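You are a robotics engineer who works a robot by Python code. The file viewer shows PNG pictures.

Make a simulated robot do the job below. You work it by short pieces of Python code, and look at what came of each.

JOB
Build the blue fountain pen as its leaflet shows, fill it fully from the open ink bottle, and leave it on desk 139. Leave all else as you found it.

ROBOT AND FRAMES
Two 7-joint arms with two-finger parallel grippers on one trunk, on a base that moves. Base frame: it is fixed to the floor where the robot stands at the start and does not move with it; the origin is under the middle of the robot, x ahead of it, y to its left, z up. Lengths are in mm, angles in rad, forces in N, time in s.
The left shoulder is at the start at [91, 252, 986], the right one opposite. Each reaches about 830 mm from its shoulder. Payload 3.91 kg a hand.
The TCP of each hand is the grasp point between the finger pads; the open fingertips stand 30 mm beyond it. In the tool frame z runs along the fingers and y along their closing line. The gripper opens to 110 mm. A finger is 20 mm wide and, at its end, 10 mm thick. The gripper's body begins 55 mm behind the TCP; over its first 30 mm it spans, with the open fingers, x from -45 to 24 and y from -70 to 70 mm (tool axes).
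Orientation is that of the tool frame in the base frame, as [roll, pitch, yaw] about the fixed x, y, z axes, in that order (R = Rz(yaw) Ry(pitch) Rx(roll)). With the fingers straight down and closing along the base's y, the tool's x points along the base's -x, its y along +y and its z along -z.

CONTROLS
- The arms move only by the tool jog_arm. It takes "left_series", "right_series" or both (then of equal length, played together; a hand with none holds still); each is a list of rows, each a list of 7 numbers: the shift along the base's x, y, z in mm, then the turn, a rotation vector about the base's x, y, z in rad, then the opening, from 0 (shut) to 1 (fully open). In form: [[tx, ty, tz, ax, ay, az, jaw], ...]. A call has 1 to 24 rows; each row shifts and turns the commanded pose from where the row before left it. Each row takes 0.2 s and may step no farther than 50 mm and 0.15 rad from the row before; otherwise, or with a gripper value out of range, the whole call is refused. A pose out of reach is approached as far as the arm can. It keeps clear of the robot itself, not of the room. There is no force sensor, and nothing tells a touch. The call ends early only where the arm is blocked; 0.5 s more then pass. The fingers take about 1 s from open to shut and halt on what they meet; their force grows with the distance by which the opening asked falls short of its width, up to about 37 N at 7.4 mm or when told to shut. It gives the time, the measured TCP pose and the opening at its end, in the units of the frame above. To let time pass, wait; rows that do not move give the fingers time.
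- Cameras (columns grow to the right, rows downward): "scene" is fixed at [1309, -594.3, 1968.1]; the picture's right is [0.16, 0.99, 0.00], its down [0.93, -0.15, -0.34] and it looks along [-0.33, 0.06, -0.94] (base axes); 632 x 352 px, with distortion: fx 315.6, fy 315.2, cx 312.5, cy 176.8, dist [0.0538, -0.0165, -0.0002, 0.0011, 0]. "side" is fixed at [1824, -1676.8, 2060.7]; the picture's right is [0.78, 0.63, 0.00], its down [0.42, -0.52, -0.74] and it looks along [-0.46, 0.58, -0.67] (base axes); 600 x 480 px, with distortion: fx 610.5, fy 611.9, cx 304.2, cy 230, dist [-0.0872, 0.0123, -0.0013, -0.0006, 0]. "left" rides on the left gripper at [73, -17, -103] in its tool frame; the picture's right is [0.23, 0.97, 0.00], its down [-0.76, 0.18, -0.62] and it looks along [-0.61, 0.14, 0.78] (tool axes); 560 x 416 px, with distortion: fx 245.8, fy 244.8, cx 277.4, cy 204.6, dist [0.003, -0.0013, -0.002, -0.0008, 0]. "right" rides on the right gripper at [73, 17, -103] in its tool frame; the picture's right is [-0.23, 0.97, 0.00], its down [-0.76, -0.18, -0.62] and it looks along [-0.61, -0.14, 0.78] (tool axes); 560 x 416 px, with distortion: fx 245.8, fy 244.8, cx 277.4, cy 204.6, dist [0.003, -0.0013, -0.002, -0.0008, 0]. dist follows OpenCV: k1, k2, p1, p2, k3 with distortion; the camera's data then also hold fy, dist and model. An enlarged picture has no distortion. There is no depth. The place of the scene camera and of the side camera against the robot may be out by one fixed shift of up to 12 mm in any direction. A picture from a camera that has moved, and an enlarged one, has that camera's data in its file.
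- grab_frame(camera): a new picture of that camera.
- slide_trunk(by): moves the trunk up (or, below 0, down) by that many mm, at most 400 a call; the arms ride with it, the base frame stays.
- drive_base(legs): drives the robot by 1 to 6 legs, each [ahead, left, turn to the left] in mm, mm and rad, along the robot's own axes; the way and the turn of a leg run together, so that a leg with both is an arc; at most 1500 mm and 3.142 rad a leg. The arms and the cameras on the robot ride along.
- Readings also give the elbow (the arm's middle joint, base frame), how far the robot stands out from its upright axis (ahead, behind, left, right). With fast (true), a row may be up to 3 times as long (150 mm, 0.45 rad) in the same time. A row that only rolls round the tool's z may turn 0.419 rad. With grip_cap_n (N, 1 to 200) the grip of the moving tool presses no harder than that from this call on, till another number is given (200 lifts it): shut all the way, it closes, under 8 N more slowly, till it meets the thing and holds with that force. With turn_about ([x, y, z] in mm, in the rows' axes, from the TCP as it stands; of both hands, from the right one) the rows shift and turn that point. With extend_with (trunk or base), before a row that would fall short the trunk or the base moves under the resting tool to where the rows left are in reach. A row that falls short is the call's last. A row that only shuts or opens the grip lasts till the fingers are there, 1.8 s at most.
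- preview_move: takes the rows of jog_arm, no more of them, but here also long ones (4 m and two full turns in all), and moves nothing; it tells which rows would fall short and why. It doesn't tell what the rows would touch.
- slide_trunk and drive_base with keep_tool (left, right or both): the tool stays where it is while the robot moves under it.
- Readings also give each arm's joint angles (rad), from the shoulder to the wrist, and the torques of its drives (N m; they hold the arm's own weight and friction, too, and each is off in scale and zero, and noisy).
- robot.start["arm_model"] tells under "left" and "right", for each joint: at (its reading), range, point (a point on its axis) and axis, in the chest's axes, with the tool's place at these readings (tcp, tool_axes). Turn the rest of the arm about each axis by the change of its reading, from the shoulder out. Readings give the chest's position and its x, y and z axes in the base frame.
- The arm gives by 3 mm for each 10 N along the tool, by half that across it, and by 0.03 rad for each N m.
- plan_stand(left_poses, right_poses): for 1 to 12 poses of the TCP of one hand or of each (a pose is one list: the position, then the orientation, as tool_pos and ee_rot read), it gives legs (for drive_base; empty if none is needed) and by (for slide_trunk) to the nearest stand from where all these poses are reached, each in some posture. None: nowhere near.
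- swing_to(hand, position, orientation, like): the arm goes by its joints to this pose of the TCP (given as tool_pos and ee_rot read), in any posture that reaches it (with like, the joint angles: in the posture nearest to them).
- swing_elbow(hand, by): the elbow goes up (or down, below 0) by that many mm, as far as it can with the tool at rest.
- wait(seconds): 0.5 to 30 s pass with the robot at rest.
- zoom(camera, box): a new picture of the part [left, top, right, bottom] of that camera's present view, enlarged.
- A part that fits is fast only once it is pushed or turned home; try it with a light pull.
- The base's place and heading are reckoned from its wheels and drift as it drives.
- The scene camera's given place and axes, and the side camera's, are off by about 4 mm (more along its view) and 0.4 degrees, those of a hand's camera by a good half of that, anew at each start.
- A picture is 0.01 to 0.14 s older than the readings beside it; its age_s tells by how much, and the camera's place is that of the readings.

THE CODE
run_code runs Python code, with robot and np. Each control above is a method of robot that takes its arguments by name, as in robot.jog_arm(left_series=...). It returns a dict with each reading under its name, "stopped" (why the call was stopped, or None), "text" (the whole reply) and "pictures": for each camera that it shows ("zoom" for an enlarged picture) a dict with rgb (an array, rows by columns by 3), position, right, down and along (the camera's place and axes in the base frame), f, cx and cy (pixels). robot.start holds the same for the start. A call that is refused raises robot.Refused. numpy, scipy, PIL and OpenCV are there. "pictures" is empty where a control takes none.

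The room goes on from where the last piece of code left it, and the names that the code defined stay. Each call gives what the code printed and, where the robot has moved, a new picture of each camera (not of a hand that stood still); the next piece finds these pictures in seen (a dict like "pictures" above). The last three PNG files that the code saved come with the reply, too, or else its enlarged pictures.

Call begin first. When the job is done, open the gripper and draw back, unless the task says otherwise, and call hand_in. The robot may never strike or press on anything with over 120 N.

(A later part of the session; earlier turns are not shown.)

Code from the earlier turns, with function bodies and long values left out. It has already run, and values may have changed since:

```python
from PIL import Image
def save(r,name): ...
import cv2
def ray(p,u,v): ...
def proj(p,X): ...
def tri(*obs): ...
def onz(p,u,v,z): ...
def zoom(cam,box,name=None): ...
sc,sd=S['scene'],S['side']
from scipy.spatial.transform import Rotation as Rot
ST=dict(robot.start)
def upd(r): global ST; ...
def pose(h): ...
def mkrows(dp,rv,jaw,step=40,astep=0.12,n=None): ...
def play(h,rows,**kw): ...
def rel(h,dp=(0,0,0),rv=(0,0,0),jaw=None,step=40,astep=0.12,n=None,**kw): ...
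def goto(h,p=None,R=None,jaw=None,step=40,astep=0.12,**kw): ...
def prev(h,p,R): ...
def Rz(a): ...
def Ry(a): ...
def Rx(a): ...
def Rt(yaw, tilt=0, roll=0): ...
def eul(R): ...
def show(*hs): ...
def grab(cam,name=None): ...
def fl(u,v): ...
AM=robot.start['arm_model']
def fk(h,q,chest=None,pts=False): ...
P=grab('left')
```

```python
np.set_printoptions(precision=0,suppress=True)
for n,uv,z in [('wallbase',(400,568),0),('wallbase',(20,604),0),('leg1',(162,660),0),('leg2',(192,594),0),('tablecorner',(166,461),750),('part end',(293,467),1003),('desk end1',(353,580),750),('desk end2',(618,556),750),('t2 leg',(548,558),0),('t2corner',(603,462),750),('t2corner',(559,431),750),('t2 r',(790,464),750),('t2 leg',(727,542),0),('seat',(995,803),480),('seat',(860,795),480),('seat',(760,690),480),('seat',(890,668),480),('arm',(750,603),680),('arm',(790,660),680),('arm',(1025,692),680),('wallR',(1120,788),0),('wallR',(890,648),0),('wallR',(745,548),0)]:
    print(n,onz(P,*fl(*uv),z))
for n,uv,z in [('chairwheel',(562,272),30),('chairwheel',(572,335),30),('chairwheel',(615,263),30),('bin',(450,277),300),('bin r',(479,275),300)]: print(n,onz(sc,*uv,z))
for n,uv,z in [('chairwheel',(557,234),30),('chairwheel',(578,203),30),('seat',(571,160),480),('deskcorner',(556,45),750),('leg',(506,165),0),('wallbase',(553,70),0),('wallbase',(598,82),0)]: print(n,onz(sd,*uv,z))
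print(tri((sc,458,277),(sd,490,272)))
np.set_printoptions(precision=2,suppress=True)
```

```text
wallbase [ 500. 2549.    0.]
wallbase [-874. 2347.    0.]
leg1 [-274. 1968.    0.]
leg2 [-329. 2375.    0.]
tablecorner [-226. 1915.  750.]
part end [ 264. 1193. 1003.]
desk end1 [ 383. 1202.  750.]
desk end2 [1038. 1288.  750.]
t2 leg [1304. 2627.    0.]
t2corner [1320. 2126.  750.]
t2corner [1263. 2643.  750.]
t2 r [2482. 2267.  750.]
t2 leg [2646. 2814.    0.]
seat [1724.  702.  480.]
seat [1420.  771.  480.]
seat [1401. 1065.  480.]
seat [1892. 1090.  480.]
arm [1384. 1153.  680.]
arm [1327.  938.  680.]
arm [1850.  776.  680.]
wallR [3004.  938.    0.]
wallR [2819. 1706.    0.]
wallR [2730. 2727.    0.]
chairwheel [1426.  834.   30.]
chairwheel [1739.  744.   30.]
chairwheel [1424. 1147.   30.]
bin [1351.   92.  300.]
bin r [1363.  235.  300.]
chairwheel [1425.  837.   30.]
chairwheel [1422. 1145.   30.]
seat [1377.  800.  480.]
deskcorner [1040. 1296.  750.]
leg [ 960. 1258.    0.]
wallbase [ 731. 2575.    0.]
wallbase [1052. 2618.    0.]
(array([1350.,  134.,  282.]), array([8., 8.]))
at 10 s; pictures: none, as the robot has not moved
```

```python
from scipy.optimize import least_squares
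def ik(h,p,R,q0,chest=None,w=0.02,qref=None,marg=0.03):
    rg=np.array(AM[h]['range']);lo,hi=rg[:,0]+marg,rg[:,1]-marg
    q0=np.clip(q0,lo+1e-4,hi-1e-4);qref=q0 if qref is None else np.array(qref)
    def f(q):
        X,RT=fk(h,q,chest)
        return np.r_[(X-p)/100,Rot.from_matrix(RT@R.T).as_rotvec()*2,w*(q-qref)]
    s=least_squares(f,q0,bounds=(lo,hi),max_nfev=60)
    e=f(s.x);return s.x,np.linalg.norm(e[:3])*100,np.linalg.norm(e[3:6])/2
rng=np.random.default_rng(0)
def iks(h,p,R,n=20,chest=None):
    rg=np.array(AM[h]['range']);out=[]
    for i in range(n):
        q,e,a=ik(h,np.array(p,float),R,rng.uniform(rg[:,0],rg[:,1]),chest,w=0.01,qref=rg.mean(1))
        if e<3 and a<0.02 and all(np.abs(q-o).max()>0.3 for o in out): out.append(q)
    return out
for h,s in(('left',1),('right',-1)):
    for q in ([0,0,0,0.035,0,0,0],[0,0.1,0,2.3,0,0,0],[0,0.1,0,2.3,0,1.0,0]):
        X,R,Pp,_=fk(h,q,pts=True);print(h,q,X,Pp[3],R[:,2],R[:,0])
    for t in(0.5,0.9):
      for q in iks(h,[400,s*170,1150],Rt(0,t),12): print(h,t,q,fk(h,q,pts=True)[2][3])
```

```text
left [0, 0, 0, 0.035, 0, 0, 0] [-237.76  251.29  406.83] [-44.24 251.25 865.8 ] [-0.33 -0.   -0.94] [-0.94 -0.    0.33]
left [0, 0.1, 0, 2.3, 0, 0, 0] [ 432.36  253.67 1010.82] [-43.64 284.48 867.34] [ 0.94 -0.07  0.34] [ 0.35  0.07 -0.93]
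left [0, 0.1, 0, 2.3, 0, 1.0, 0] [ 294.75  247.6  1130.01] [-43.64 284.48 867.34] [ 0.21 -0.1   0.97] [ 0.98 -0.02 -0.21]
left 0.5 [-0.04  2.54  0.81  2.36 -1.39  0.97 -1.66] [ 182.68  423.13 1440.28]
left 0.5 [ 2.02  0.77 -1.15  2.36 -1.71  1.86 -1.64] [ 306.21  462.71 1218.71]
left 0.5 [ 1.89  0.72 -1.01  2.36  1.39 -1.98  1.48] [ 317.54  450.73 1188.51]
left 0.5 [-0.04  2.54  0.81  2.36  1.75 -0.97  1.48] [ 182.65  423.14 1440.29]
right [0, 0, 0, 0.035, 0, 0, 0] [-237.77 -252.76  406.98] [ -44.22 -252.74  865.91] [-0.33  0.   -0.94] [-0.94  0.    0.33]
right [0, 0.1, 0, 2.3, 0, 0, 0] [ 432.36 -255.13 1010.88] [ -43.62 -285.96  867.46] [0.94 0.07 0.34] [ 0.35 -0.07 -0.93]
right [0, 0.1, 0, 2.3, 0, 1.0, 0] [ 294.71 -249.03 1130.07] [ -43.62 -285.96  867.46] [0.21 0.1  0.97] [ 0.98  0.02 -0.21]
right 0.5 [-0.04  2.54  0.82  2.35  1.75 -0.98  1.49] [ 184.27 -424.28 1439.63]
right 0.5 [ 1.89  0.71 -1.01  2.35  1.39 -1.98  1.49] [ 318.36 -450.91 1189.14]
at 10 s; pictures: none, as the robot has not moved
```

```python
for uv in[(0,84),(150,47),(290,14)]: print('scene wall',onz(sc,*uv,0))
for uv in[(0,273),(140,145),(170,120)]: print('side wall',onz(sd,*uv,0))
for h,s in(('left',1),('right',-1)):
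    for t,ro in((1.3,np.pi),(1.1,np.pi)):
      for q in iks(h,[480,s*200,1100],Rt(0,t,ro),14): print(h,t,q,fk(h,q,pts=True)[2][3])
```

```text
scene wall [ -450.91 -2564.78     0.  ]
scene wall [ -631.7  -1528.24     0.  ]
scene wall [-790.87 -429.62    0.  ]
side wall [ -536.98 -1047.97     0.  ]
side wall [-839.1    70.15    0.  ]
side wall [-907.    370.45    0.  ]
left 1.1 [ 1.24  0.76 -0.8   2.48 -2.83  1.73  1.07] [ 258.13  465.11 1036.91]
left 1.1 [-0.33  2.54  0.6   2.48  0.51 -1.17 -0.93] [ 251.13  426.91 1386.89]
left 1.1 [ 0.75 -0.37 -0.05  2.48 -0.32 -1.73  2.88] [191.99 129.03 910.2 ]
left 1.1 [-0.49  2.39  0.79  2.48 -2.62  1.27  2.02] [ 258.31  463.81 1337.77]
left 1.1 [ 0.75 -0.37 -0.05  2.48  2.83  1.73 -0.26] [191.99 129.02 910.2 ]
left 1.1 [ 1.49  0.89 -1.08  2.48  0.39 -1.65 -1.86] [ 263.51  492.12 1098.01]
right 1.1 [ 1.25  0.76 -0.81  2.48 -2.83  1.73  1.07] [ 259.5  -466.13 1038.52]
right 1.1 [ 1.5   0.88 -1.09  2.48  0.39 -1.66 -1.86] [ 264.81 -492.31 1098.23]
right 1.1 [-0.49  2.39  0.8   2.48 -2.62  1.27  2.03] [ 259.42 -463.51 1338.6 ]
right 1.1 [ 0.75 -0.37 -0.06  2.48 -0.32 -1.73  2.88] [ 191.57 -130.36  910.11]
at 10 s; pictures: none, as the robot has not moved
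```

```python
r=upd(robot.slide_trunk(by=60))
r=upd(robot.drive_base(legs=[[-190,-20,0]])); print(r['text'])
def swingq(h,q):
    X,R=fk(h,q)
    try:
        r=upd(robot.swing_to(hand=h,position=X.tolist(),orientation=eul(R),like=[float(a) for a in q])); return True
    except robot.Refused as e:
        print(h,'refused',e); return False
for q in ([0.6,0,0,2.2,2.8,1.4,-0.34],[0.6,0,0,2.2,-2.8,1.4,0.34],[0.6,0,0,2.2,0,-1.4,2.9],[0.6,0,0,2.2,0,-1.4,-2.9],[0.6,0,0,2.2,0,-1.8,0]):
  for h in('left','right'):
    X,R,Pp,_=fk(h,q,pts=True);print(h,q,X,Pp[3],R[:,2],R[:,0])
```

```text
time: 13.8
left_tool_pos: [315.8, 279.0, 1389.4]
left_ee_rot: [3.138, 0.7, -2.046]
left_width: 109.7
left_joint angles: [2.499, 0.552, -1.834, 1.445, -1.674, 2.009, -1.405]
left_joint torques: [16.94, -2.34, 6.3, -3.5, -0.51, 0.32, 0.03]
left_elbow: [51.8, 379.4, 1449.2]
right_tool_pos: [211.5, -571.2, 1460.9]
right_ee_rot: [-3.138, 1.006, 1.841]
right_width: 110.0
right_joint angles: [0.091, 2.405, 0.379, 1.616, 1.408, -1.679, 1.477]
right_joint torques: [10.42, 9.82, 5.56, -5.63, -0.74, 0.0, -0.11]
right_elbow: [-125.5, -485.3, 1497.8]
trunk travel left (down, up): [-502.0, 12.0]
robot x, y, heading: [-185.3, -15.6, -0.006]
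stands out: [571.0, 280.0, 478.0, 595.0]
chest position: [-191.7, -19.5, 1253.2]
chest axes: [[0.9844, -0.0045, -0.176], [0.0045, 1.0, 0.0], [0.176, -0.0008, 0.9844]]
left [0.6, 0, 0, 2.2, 2.8, 1.4, -0.34] [ 340.96  292.73 1151.05] [ -6.91 231.61 958.5 ] [ 0.89  0.33 -0.31] [ 0.42 -0.37  0.83]
right [0.6, 0, 0, 2.2, 2.8, 1.4, -0.34] [ 338.04 -336.72 1151.03] [  -9.21 -272.38  958.55] [ 0.89 -0.33 -0.31] [0.43 0.37 0.83]
left [0.6, 0, 0, 2.2, -2.8, 1.4, 0.34] [ 340.37  167.26 1151.09] [ -6.91 231.61 958.5 ] [ 0.89 -0.33 -0.31] [0.43 0.37 0.83]
right [0.6, 0, 0, 2.2, -2.8, 1.4, 0.34] [ 338.61 -211.24 1151.03] [  -9.21 -272.38  958.55] [ 0.89  0.33 -0.31] [ 0.42 -0.37  0.83]
left [0.6, 0, 0, 2.2, 0, -1.4, 2.9] [ 349.97  229.96 1145.76] [ -6.91 231.61 958.5 ] [ 0.94 -0.   -0.34] [ 0.33 -0.24  0.91]
right [0.6, 0, 0, 2.2, 0, -1.4, 2.9] [ 347.73 -274.05 1145.69] [  -9.21 -272.38  958.55] [ 0.94 -0.   -0.34] [0.33 0.24 0.91]
left [0.6, 0, 0, 2.2, 0, -1.4, -2.9] [ 349.97  229.95 1145.77] [ -6.91 231.61 958.5 ] [ 0.94 -0.   -0.34] [0.33 0.24 0.91]
right [0.6, 0, 0, 2.2, 0, -1.4, -2.9] [ 347.73 -274.03 1145.69] [  -9.21 -272.38  958.55] [ 0.94 -0.   -0.34] [ 0.33 -0.24  0.91]
left [0.6, 0, 0, 2.2, 0, -1.8, 0] [ 310.68  230.19 1081.36] [ -6.91 231.61 958.5 ] [ 0.73 -0.   -0.68] [-0.68  0.   -0.73]
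right [0.6, 0, 0, 2.2, 0, -1.8, 0] [ 308.46 -273.89 1081.3 ] [  -9.21 -272.38  958.55] [ 0.73 -0.   -0.68] [-0.68  0.   -0.73]
at 14 s; pictures: scene, right, left, side
```

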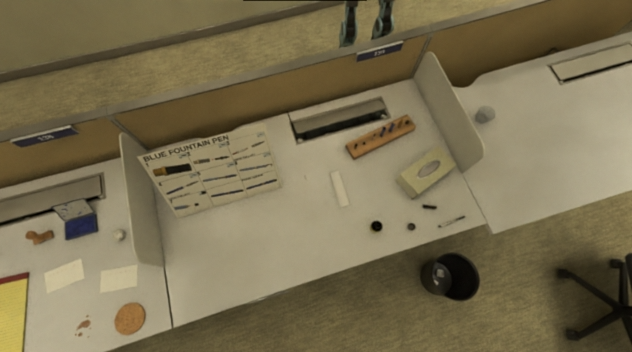

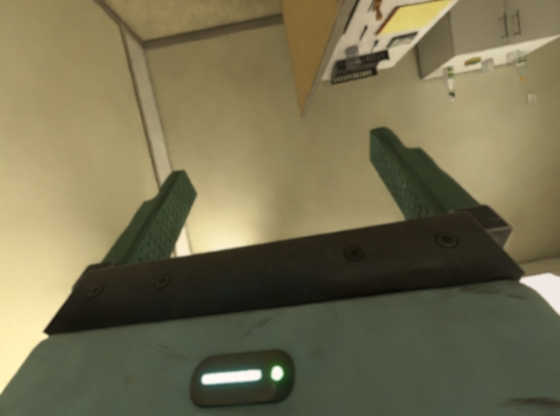

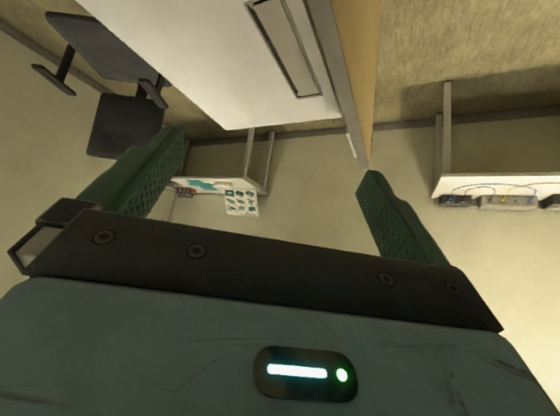

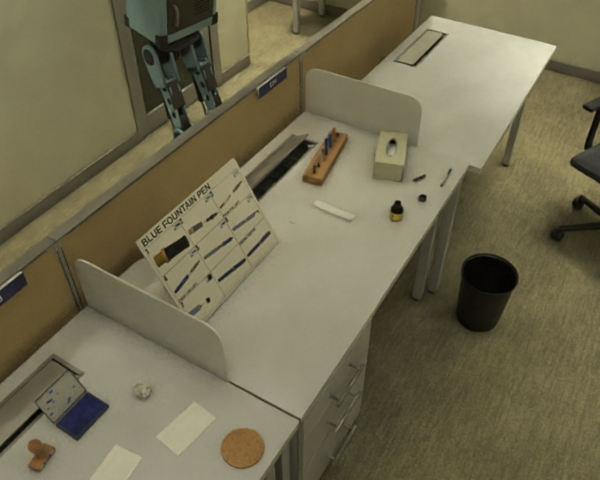

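```python
print(swingq('right',[0.7,0.03,-0.1,2.2,0,-1.5,2.9]))
print(swingq('left',[0.7,0.03,0.1,2.2,-2.8,1.5,0.1]))
show();print(ST['stands out'])
```

```text
True
True
left [345.6, 218.2, 1185.0] [2.464, -1.164, 0.45] w 109.7 q [1.37, 1.1, -1.155, 2.199, -2.688, 0.916, 1.356] elb [-6.7, 516.0, 1197.1]
right [350.3, -243.0, 1178.5] [2.432, -1.102, 0.808] w 110.0 q [1.749, 0.963, -1.599, 2.199, -2.787, 1.206, 1.136] elb [41.0, -528.4, 1249.0]
[577.0, 280.0, 609.0, 573.0]
at 25 s; pictures: scene, right, left, side
```

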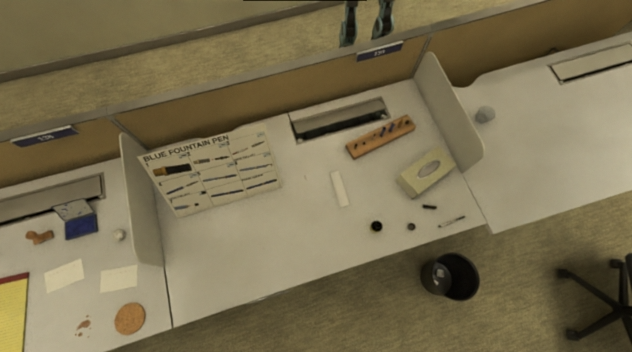

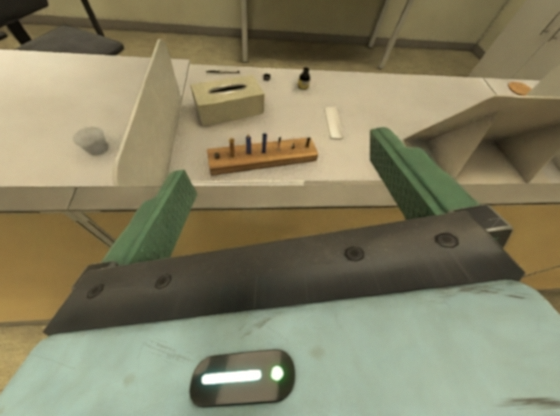

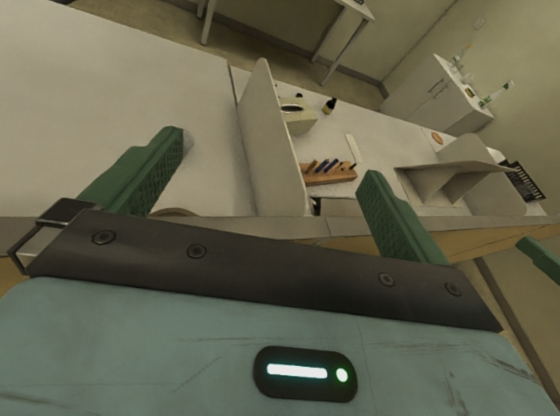

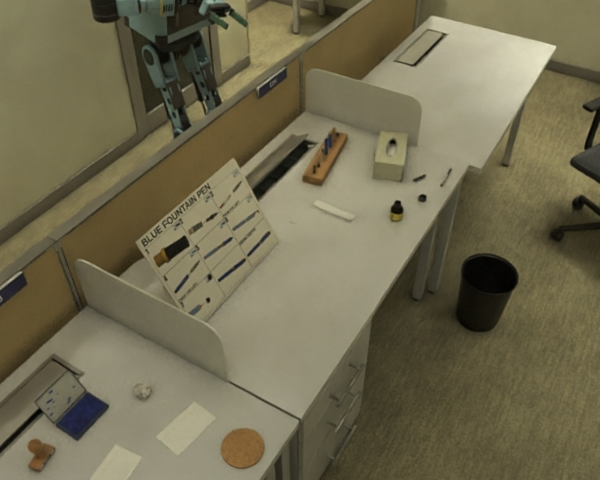

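```python
for h in('left','right'):
    r=upd(robot.swing_elbow(hand=h,by=-240))
show();print(ST['stands out'])
```

```text
left [345.5, 218.5, 1184.7] [2.451, -1.161, 0.46] w 109.7 q [0.684, 0.237, -0.023, 2.199, -2.726, 1.412, 0.309] elb [11.4, 308.1, 982.2]
right [348.8, -241.4, 1178.1] [2.434, -1.101, 0.806] w 110.0 q [1.086, 0.794, -0.803, 2.199, -2.857, 1.361, 0.656] elb [37.2, -494.1, 1114.6]
[577.0, 280.0, 390.0, 551.0]
at 30 s; pictures: scene, side
```

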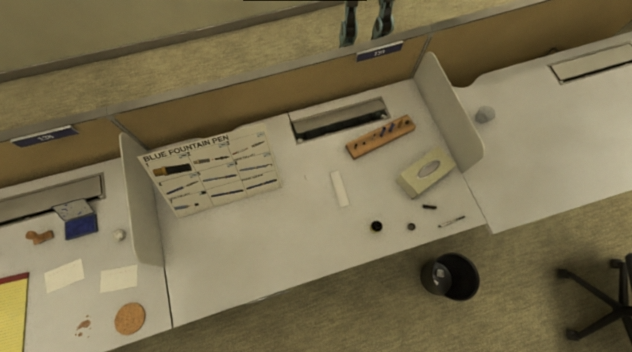

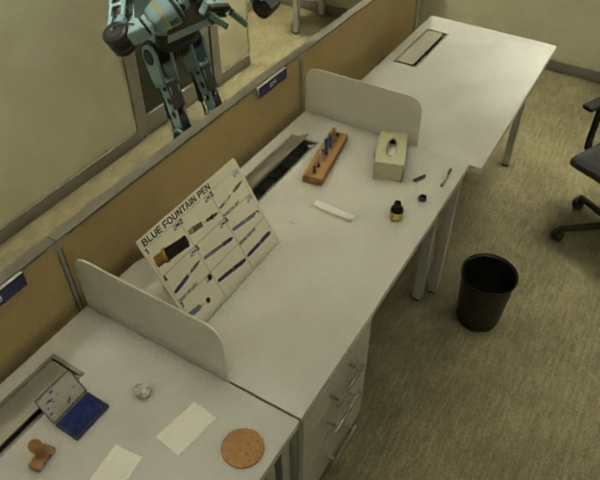

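```python
X,R=fk('right',[0.72,0.05,0,2.2,-2.7,1.45,0.2])
goto('right',X,R)
for h in('left','right'):
    r=upd(robot.swing_elbow(hand=h,by=-200 if h=='right' else -12))
show();print(ST['stands out'])
```

```text
left [345.5, 218.0, 1185.0] [2.451, -1.161, 0.46] w 109.7 q [0.684, 0.237, -0.023, 2.199, -2.726, 1.412, 0.309] elb [10.7, 311.4, 983.4]
right [336.7, -208.8, 1202.5] [-2.266, -1.158, -0.51] w 110.0 q [0.717, 0.009, 0.026, 2.208, -2.716, 1.475, 0.154] elb [23.2, -272.8, 978.9]
[574.0, 280.0, 389.0, 331.0]
at 34 s; pictures: scene, right, side
```

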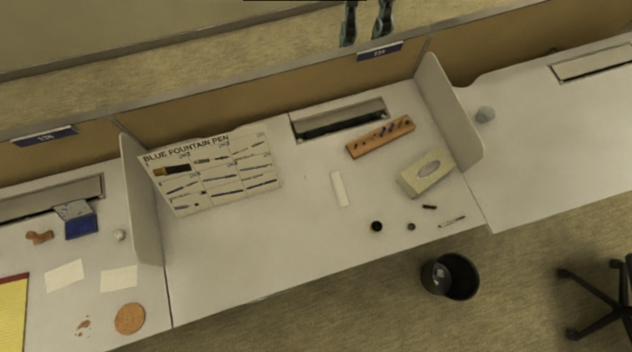

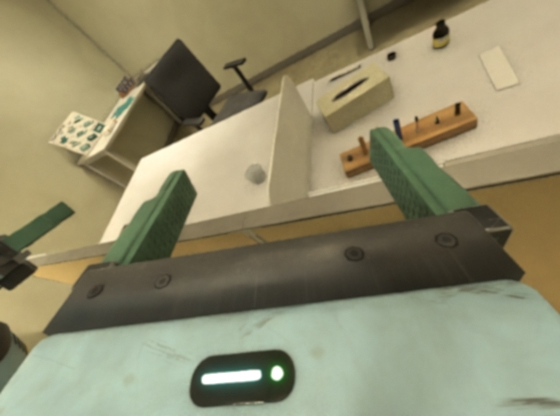

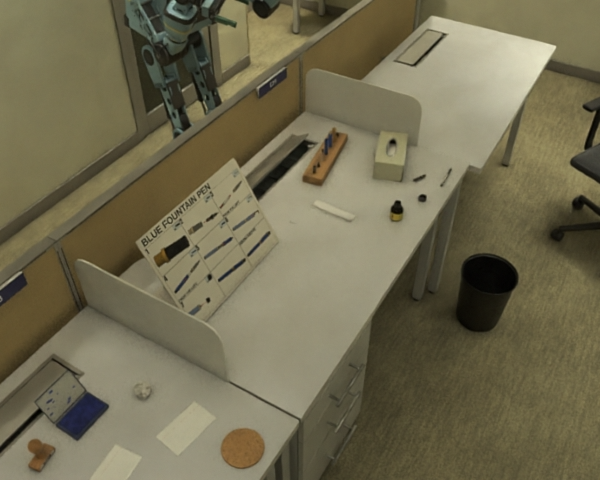

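```python
X,R=fk('left',[0.72,0.02,0,2.2,-2.7,1.45,0.2])
goto('left',X,R)
r=upd(robot.swing_elbow(hand='left',by=-100))
show();print(ST['stands out'])
def base(): return np.array(ST['robot x, y, heading'],float)
def drive_to(x,y,hd=None):
    b=base();d=Rz(-b[2])@np.array([x-b[0],y-b[1],0])
    legs=[]
    n=int(np.ceil(np.linalg.norm(d)/1450))
    if np.linalg.norm(d)>1: legs=[[float(d[0]/n),float(d[1]/n),0]]*n
    if hd is not None:
        a=(hd-b[2]+np.pi)%(2*np.pi)-np.pi
        legs.append([0,0,float(a)])
    r=upd(robot.drive_base(legs=legs));print('base',base(),ST['stands out']);return r
drive_to(-205,0,1.712)
```

```text
left [341.0, 153.0, 1204.6] [2.201, -1.139, 0.544] w 109.7 q [0.726, 0.157, -0.087, 2.201, -2.663, 1.388, 0.339] elb [28.3, 283.0, 984.1]
right [336.7, -208.4, 1202.7] [-2.266, -1.158, -0.51] w 110.0 q [0.717, 0.01, 0.024, 2.208, -2.716, 1.475, 0.157] elb [23.7, -278.8, 980.2]
[575.0, 280.0, 357.0, 331.0]
base [-204.2   -2.6    1.7] [576.0, 280.0, 357.0, 331.0]
at 40 s; pictures: scene, right, left, side
```

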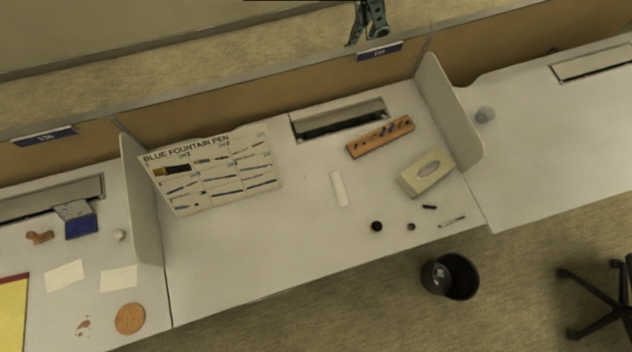

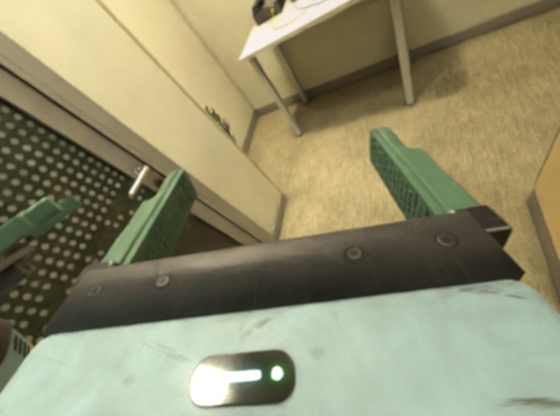

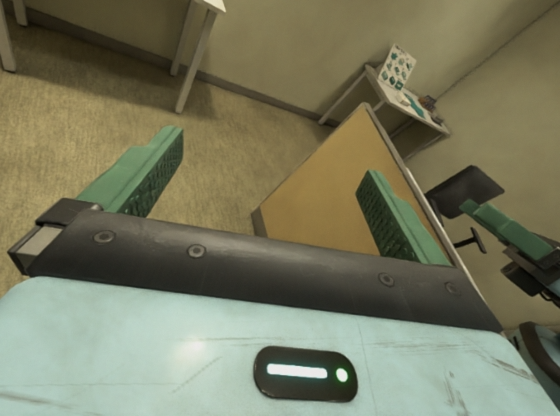

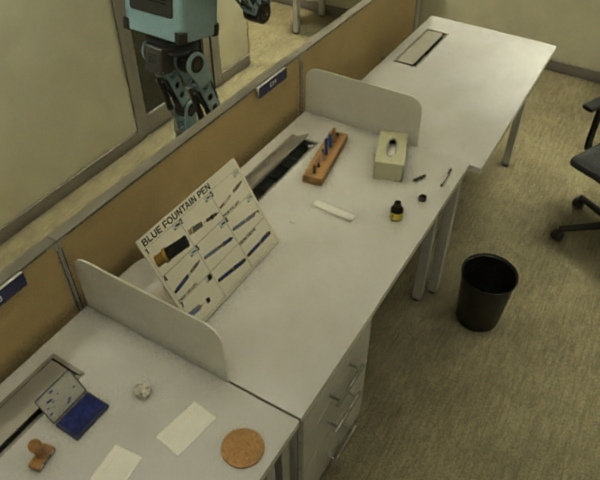

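```python
def topview(p,z,x0,x1,y0,y1,s=4,grid=500):
    xs=np.arange(x0,x1,s);ys=np.arange(y1,y0,-s)
    X,Y=np.meshgrid(xs,ys);W=np.stack([X,Y,np.full(X.shape,z)],-1).reshape(-1,3)-np.array(p['position'])
    c=np.stack([W@np.array(p['right']),W@np.array(p['down']),W@np.array(p['along'])],1)
    ok=c[:,2]>1;c[~ok,2]=1
    x=c[:,0]/c[:,2];y=c[:,1]/c[:,2];r2=x*x+y*y;d=p.get('dist',np.zeros(5))
    k=1+d[0]*r2+d[1]*r2*r2;ok&=r2<3
    u=(x*k+2*d[2]*x*y+d[3]*(r2+2*x*x))*p['f']+p['cx'];v=(y*k+d[2]*(r2+2*y*y)+2*d[3]*x*y)*p.get('fy',p['f'])+p['cy'];u[~ok]=-10
    im=cv2.remap(p['rgb'],u.reshape(X.shape).astype('f4'),v.reshape(X.shape).astype('f4'),cv2.INTER_CUBIC).copy()
    if grid:
      for gx in np.arange(np.ceil(x0/grid)*grid,x1,grid):
        i=int((gx-x0)/s);cv2.line(im,(i,0),(i,im.shape[0]),(0,255,255),1);cv2.putText(im,str(int(gx)),(i+2,12),0,0.4,(255,255,0))
      for gy in np.arange(np.ceil(y0/grid)*grid,y1,grid):
        j=int((y1-gy)/s);cv2.line(im,(0,j),(im.shape[1],j),(0,255,255),1);cv2.putText(im,str(int(gy)),(2,j-2),0,0.4,(255,255,0))
    return im
L=grab('left');Rr=grab('right')
Image.fromarray(np.hstack([topview(p,0,-1500,1500,0,3000,5) for p in (Rr,L)])).save('a.png')
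print(onz(L,181,112,0),onz(L,251,213,0),onz(L,363,103,1003),onz(L,226,12,750),onz(Rr,409,103,0),onz(Rr,284,196,0))
print(tri((L,363,103),(P,*fl(284,467))),tri((L,226,12),(P,*fl(166,461))))
```

```text
[-293.05 1972.35    0.  ] [ 217.39 1233.14    0.  ] [ 165.6  1176.06 1003.  ] [-260.28 1917.82  750.  ] [-332.6  1961.01    0.  ] [-1072.21  1217.35     0.  ]
(array([ 235.26, 1254.13,  976.85]), array([3.48, 3.48])) (array([-250.38, 1976.03,  728.67]), array([0.25, 0.25]))
at 40 s; pictures: a.png
```

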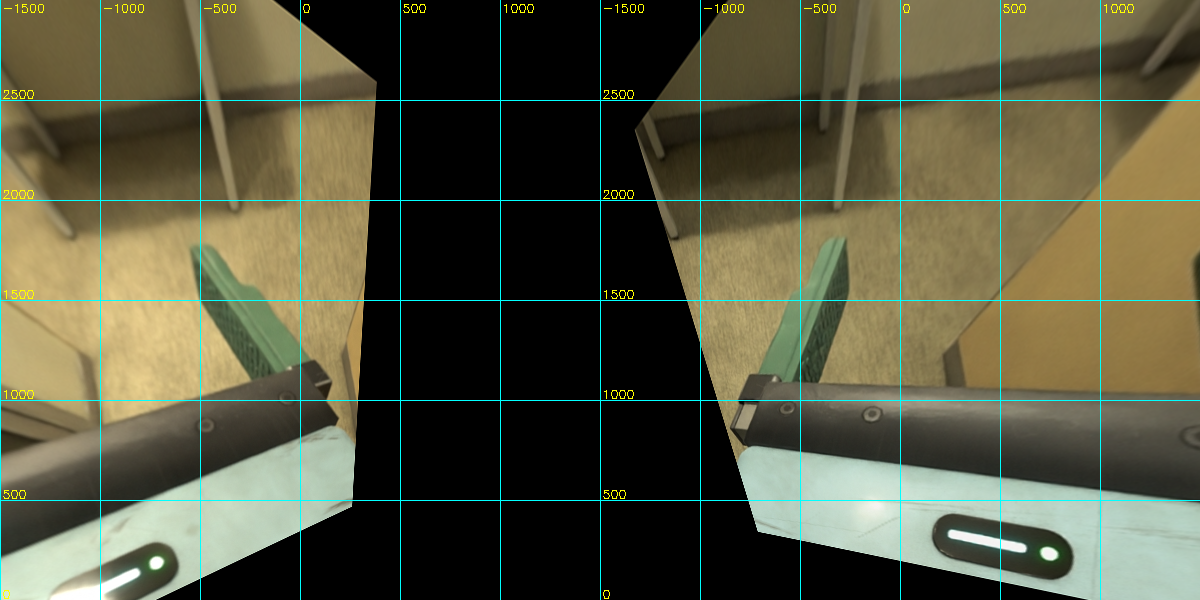

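```python
drive_to(-440,1290,0.608)
L=grab('left');Rr=grab('right')
Image.fromarray(np.hstack([topview(p,0,-700,2300,500,3000,5) for p in (Rr,L)])).save('a.png')
```

```text
base [-436.2  1266.5     0.58] [576.0, 280.0, 357.0, 331.0]
at 49 s; pictures: scene, right, left, side, a.png
```

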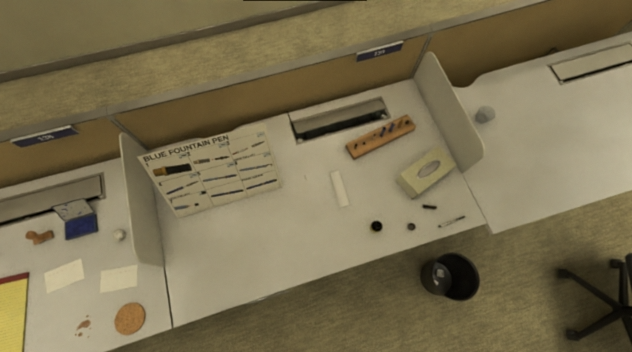

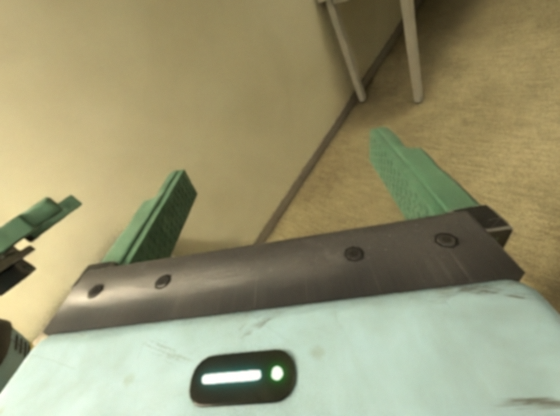

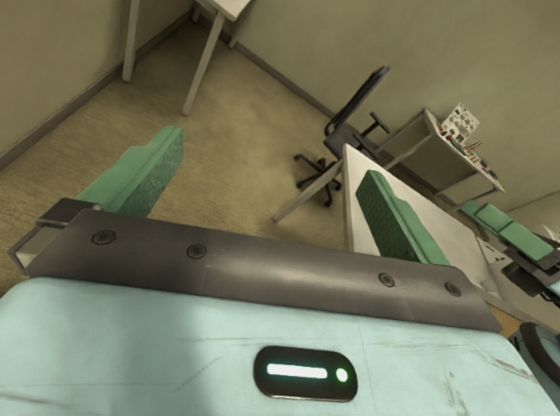

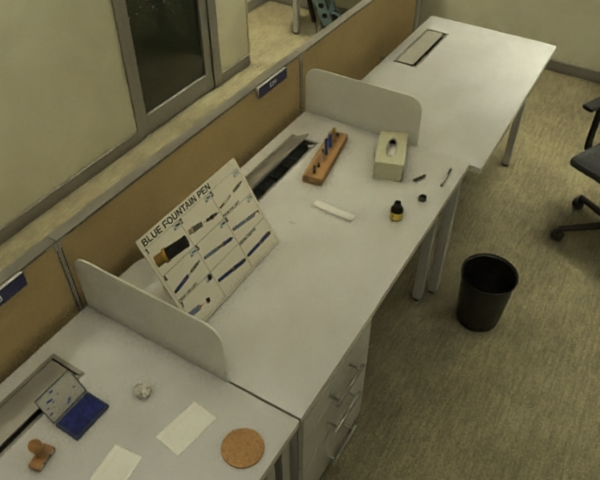

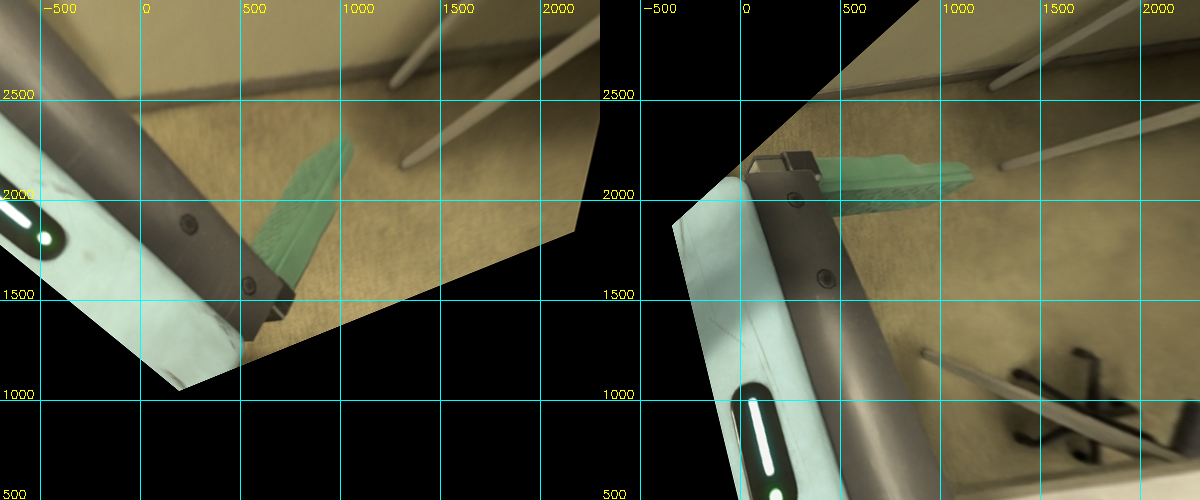

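```python
drive_to(-440,1275,0.62)
drive_to(380,1850,-0.15)
L=grab('left');Rr=grab('right')
Image.fromarray(np.hstack([topview(p,0,500,3500,0,3000,5) for p in (Rr,L)])).save('a.png')
```

```text
base [-439.1  1269.1     0.62] [575.0, 280.0, 357.0, 331.0]
base [ 372.3  1860.5    -0.16] [576.0, 280.0, 357.0, 331.0]
at 58 s; pictures: scene, right, left, side, a.png
```

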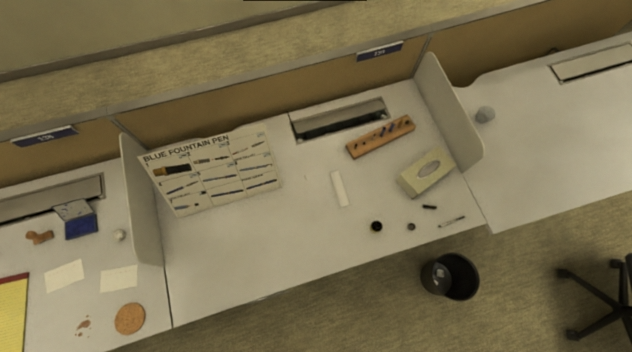

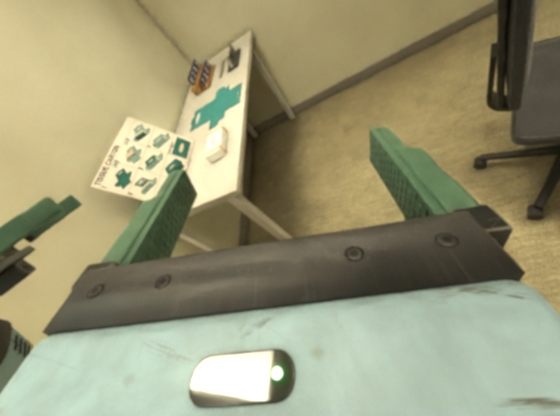

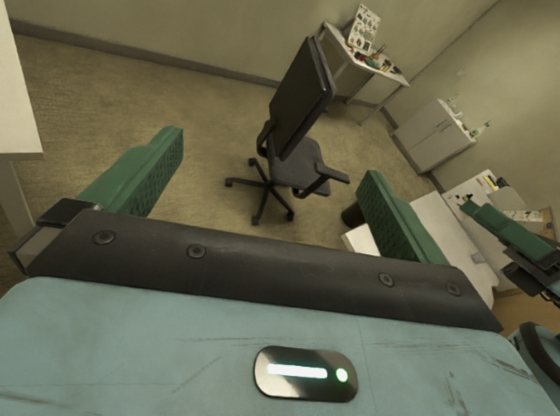

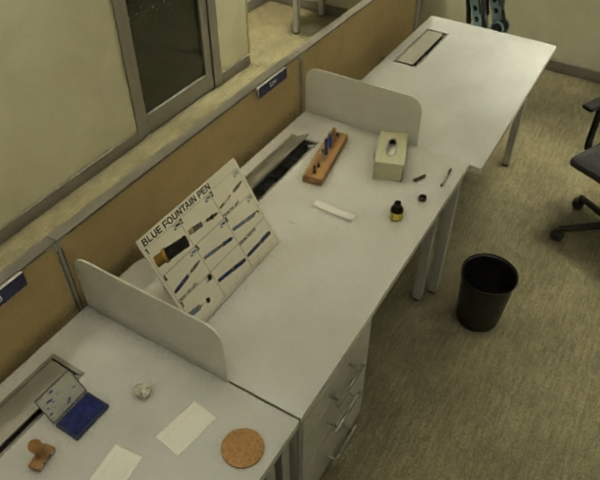

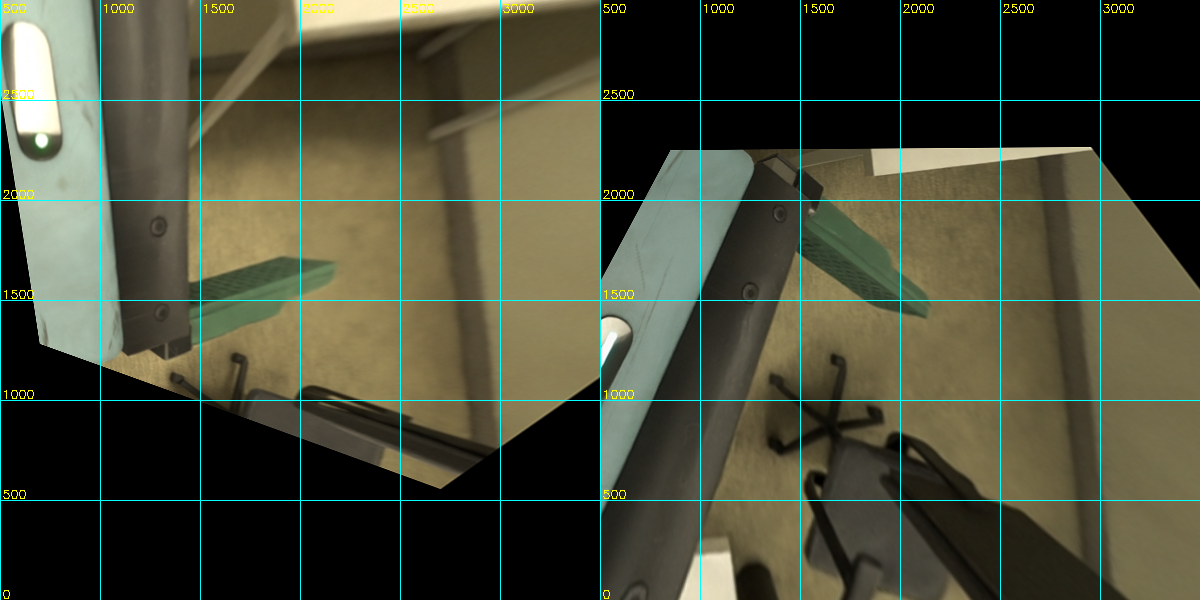

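```python
np.set_printoptions(precision=0)
print('t2 corner',tri((L,42,152),(Rr,239,193)))
print('desk corner',onz(L,341,235,750))
print('chair top L',tri((L,310,37),(P,*fl(912,503))))
print('chair seat',onz(L,330,196,480),onz(L,272,180,480),onz(L,315,141,480))
print('wheels',[onz(L,*a,30) for a in[(228,181),(255,221),(291,216),(252,162)]])
print('t2 far',onz(Rr,251,31,750))
print('wall',onz(Rr,300,110,0),onz(Rr,495,13,0),onz(L,280,87,0),onz(L,20,37,0))
np.set_printoptions(precision=2)
zoom('left',[210,10,420,230],'a.png');
```

```text
t2 corner (array([1284., 2072.,  748.]), array([6., 6.]))
desk corner [ 985. 1308.  750.]
chair top L (array([1858., 1153.,  969.]), array([14., 14.]))
chair seat [1279.  879.  480.] [1394. 1262.  480.] [1701.  755.  480.]
wheels [array([1677., 1217.,   30.]), array([1362., 1120.,   30.]), array([1363.,  795.,   30.]), array([1848.,  957.,   30.])]
t2 far [2685. 2256.  750.]
wall [2716. 2251.    0.] [2849.  812.    0.] [2950.  133.    0.] [2665. 2188.    0.]
at 58 s; pictures: a.png
```

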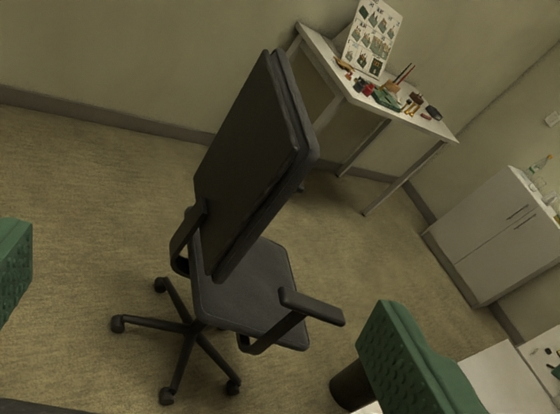

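```python
Z1=zoom('left',[210,10,420,230],'a.png')
drive_to(720,1800)
Z2=grab('left','b.png')
```

```text
base [ 720.9  1797.5    -0.16] [575.0, 280.0, 357.0, 331.0]
at 61 s; pictures: scene, right, left, side, a.png, b.png
```

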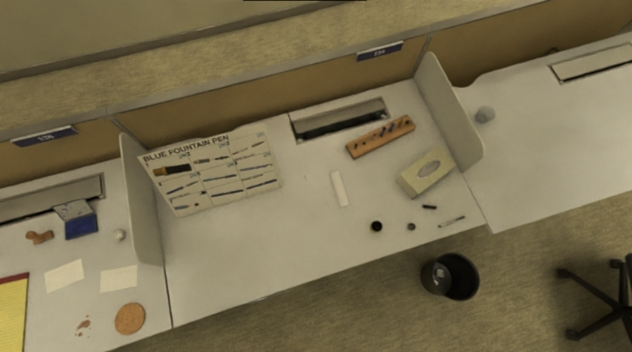

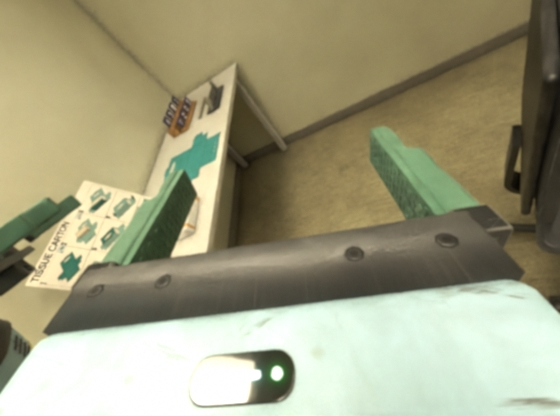

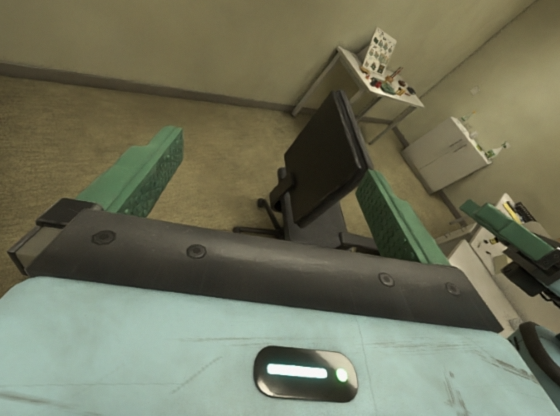

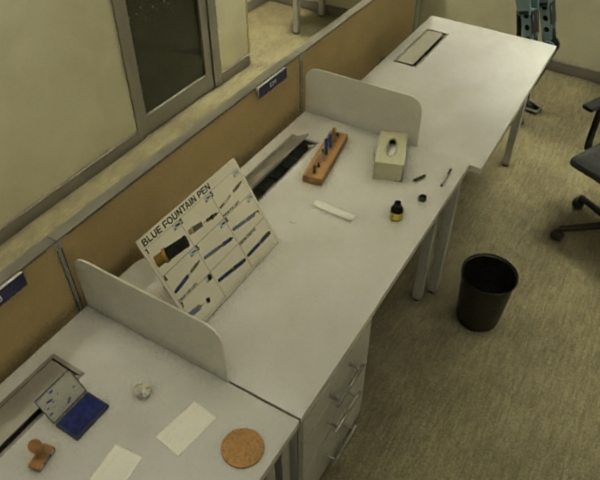

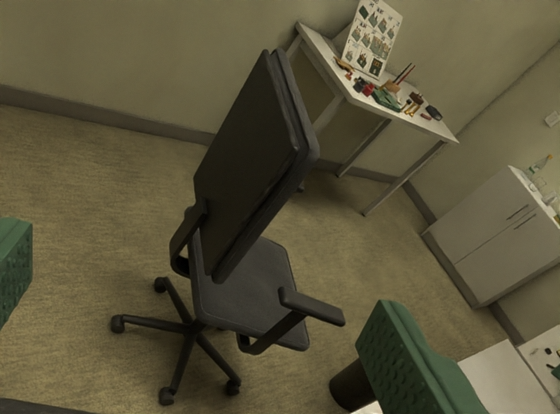

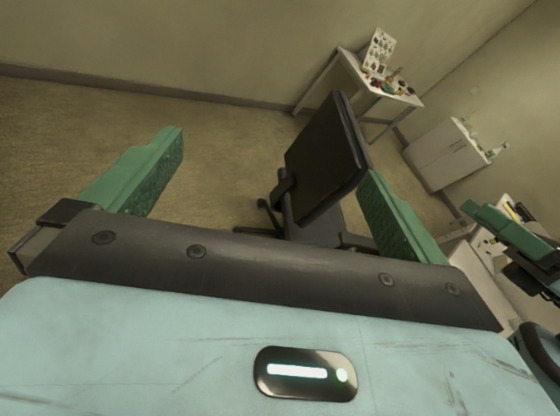

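```python
np.set_printoptions(precision=0)
print(tri((Z1,268,50),(Z2,333,91)),tri((Z1,303,152),(Z2,363,170)),tri((Z1,195,180),(Z2,285,155)),tri((Z1,214,280),(Z2,299,227)),tri((Z1,170,250),(Z2,269,198)),tri((Z1,117,322),(Z2,237,230)))
print('table3',tri((Z1,346,97),(Z2,369,86)),tri((Z1,458,142),(Z2,424,107)),tri((Z1,297,22),(Z2,338,47)),onz(Z2,369,86,750),onz(Z2,424,107,750),onz(Z2,338,47,750),onz(Z2,293,114,0),onz(Z1,364,214,0))
np.set_printoptions(precision=2)
```

```text
(array([1850., 1164.,  953.]), array([3., 3.])) (array([1469., 1288.,  959.]), array([1., 1.])) (array([1846., 1126.,  556.]), array([1., 1.])) (array([1445., 1258.,  581.]), array([1., 1.])) (array([1671., 1218.,  427.]), array([3., 3.])) (array([1668., 1219.,   37.]), array([1., 1.]))
table3 (array([2482.,   36.,  734.]), array([16., 16.])) (array([ 2548., -1211.,   759.]), array([1., 1.])) (array([2814.,  250.,  780.]), array([0., 0.])) [2482.   33.  750.] [ 2567. -1257.   750.] [2906.  151.  750.] [2898.   85.    0.] [ 2647. -1253.     0.]
at 61 s; pictures: none, as the robot has not moved
```

```python
drive_to(1135,1705,-0.05)
drive_to(1480,1700)
drive_to(2060,1700,-1.3)
L=grab('left');Rr=grab('right')
Image.fromarray(np.hstack([topview(p,0,500,3500,-1300,1700,5) for p in (Rr,L)])).save('a.png')
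```

```text
base [1131.7  1712.8    -0.04] [576.0, 280.0, 357.0, 331.0]
base [1477.   1698.8    -0.04] [576.0, 280.0, 357.0, 331.0]
base [2041.8  1701.1    -1.33] [576.0, 280.0, 357.0, 331.0]
at 73 s; pictures: scene, right, left, side, a.png
```

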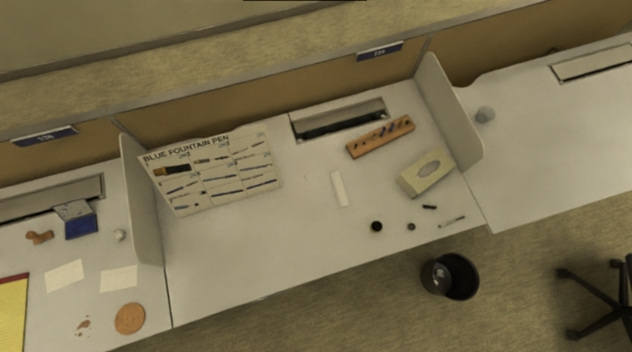

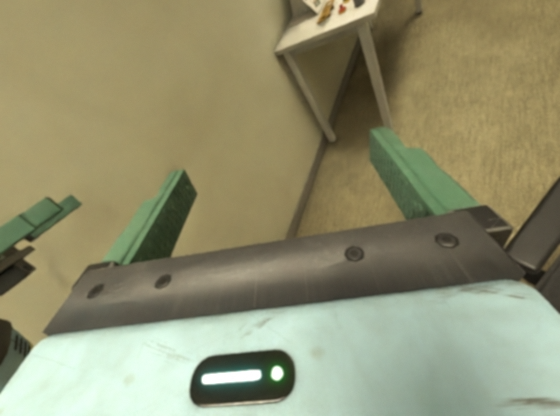

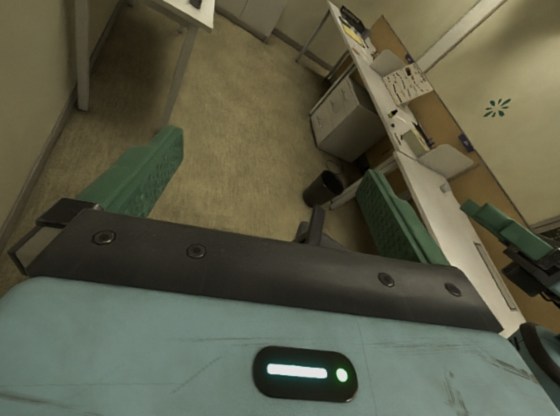

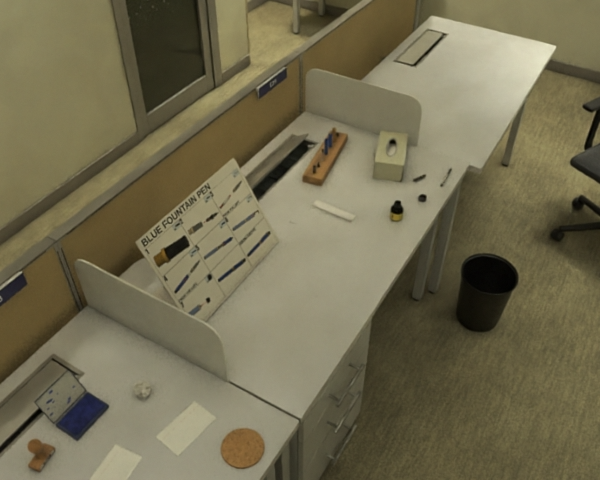

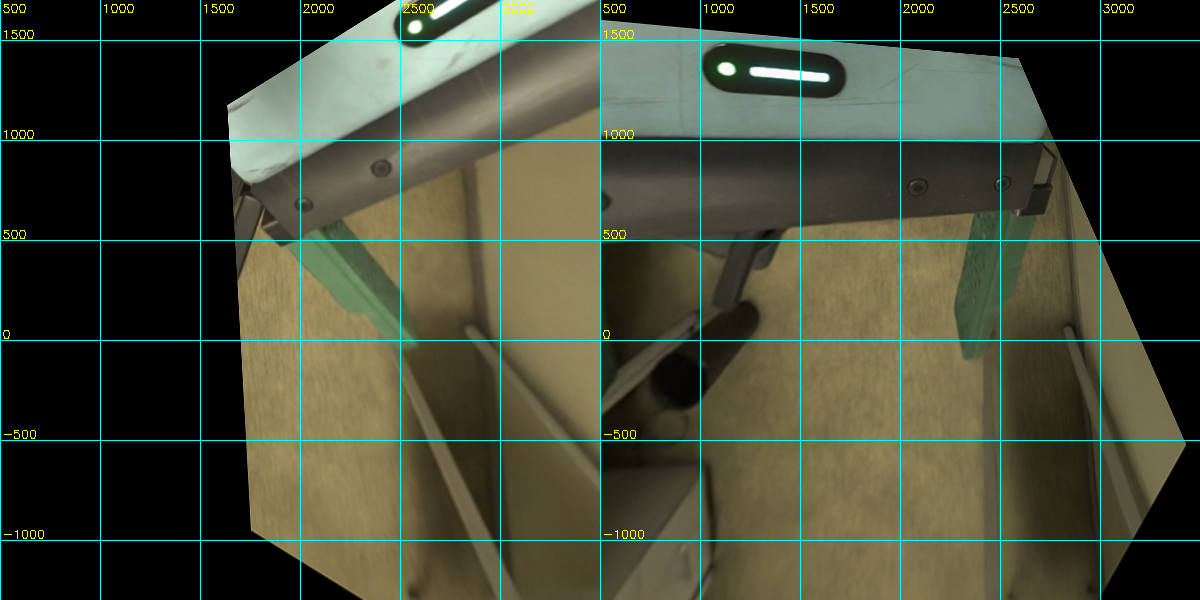

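```python
drive_to(2041,1701,-1.5)
drive_to(2290,1450)
drive_to(2320,800,-2.1)
L=grab('left');Rr=grab('right')
Image.fromarray(np.hstack([topview(p,0,500,3500,-2000,1000,5) for p in (Rr,L)])).save('a.png')
```

```text
base [2043.8 1702.5   -1.5] [576.0, 280.0, 356.0, 332.0]
base [2282.7 1449.9   -1.5] [576.0, 280.0, 357.0, 330.0]
base [2318.    803.     -2.12] [576.0, 280.0, 357.0, 331.0]
at 82 s; pictures: scene, right, left, side, a.png
```

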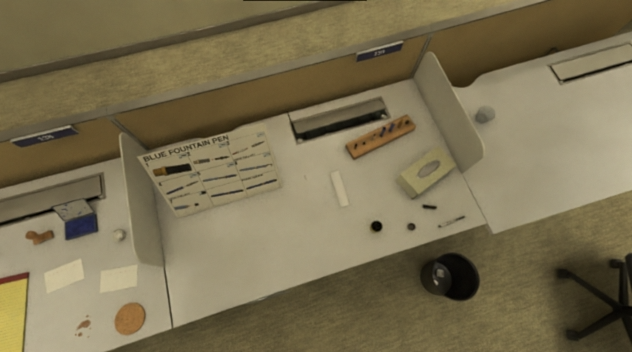

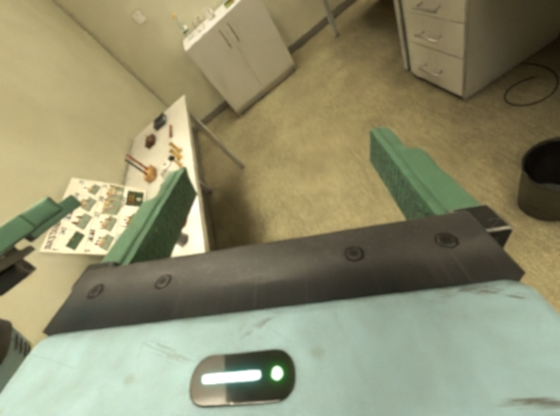

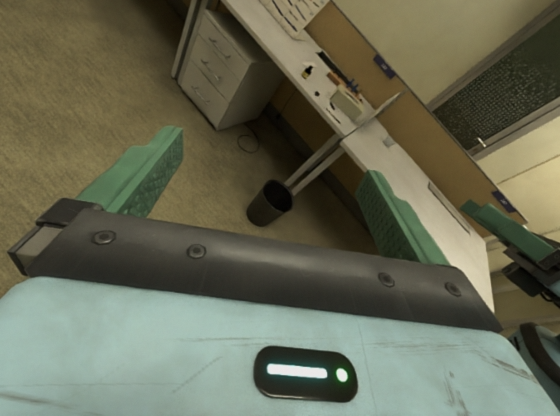

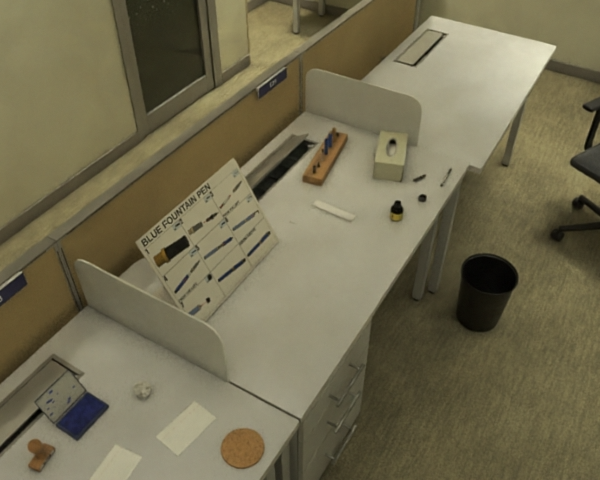

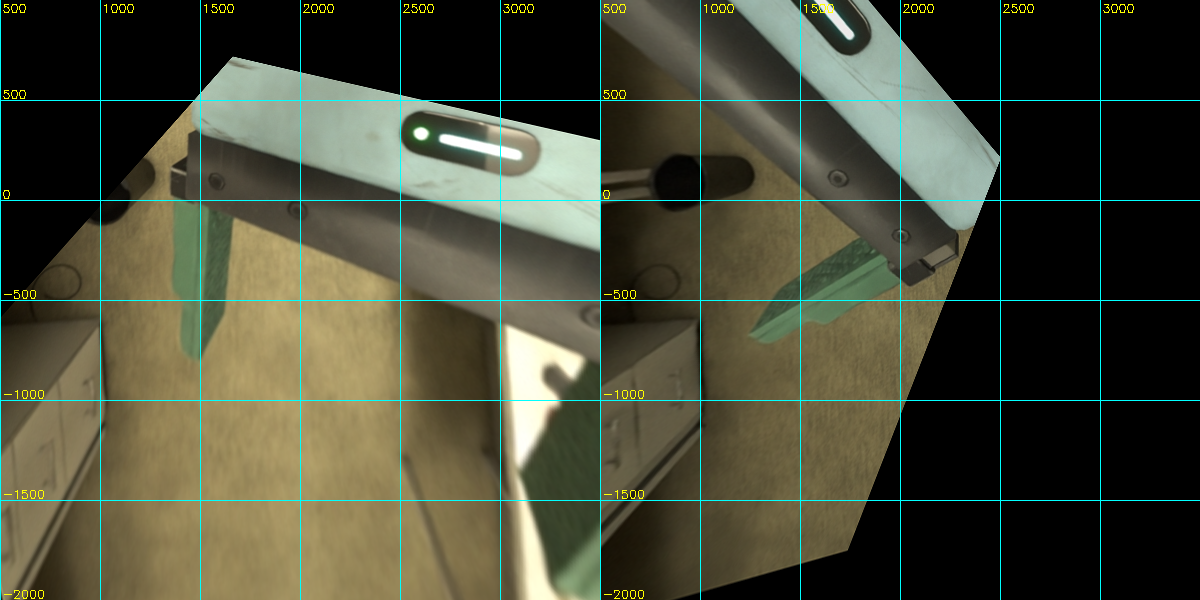

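```python
drive_to(1950,250)
drive_to(1780,-280,-3.08)
L=grab('left');Rr=grab('right')
```

```text
base [1964.3  247.7   -2.1] [576.0, 280.0, 357.0, 331.0]
base [1778.6  -279.2    -3.11] [576.0, 280.0, 357.0, 331.0]
at 92 s; pictures: scene, right, left, side
```

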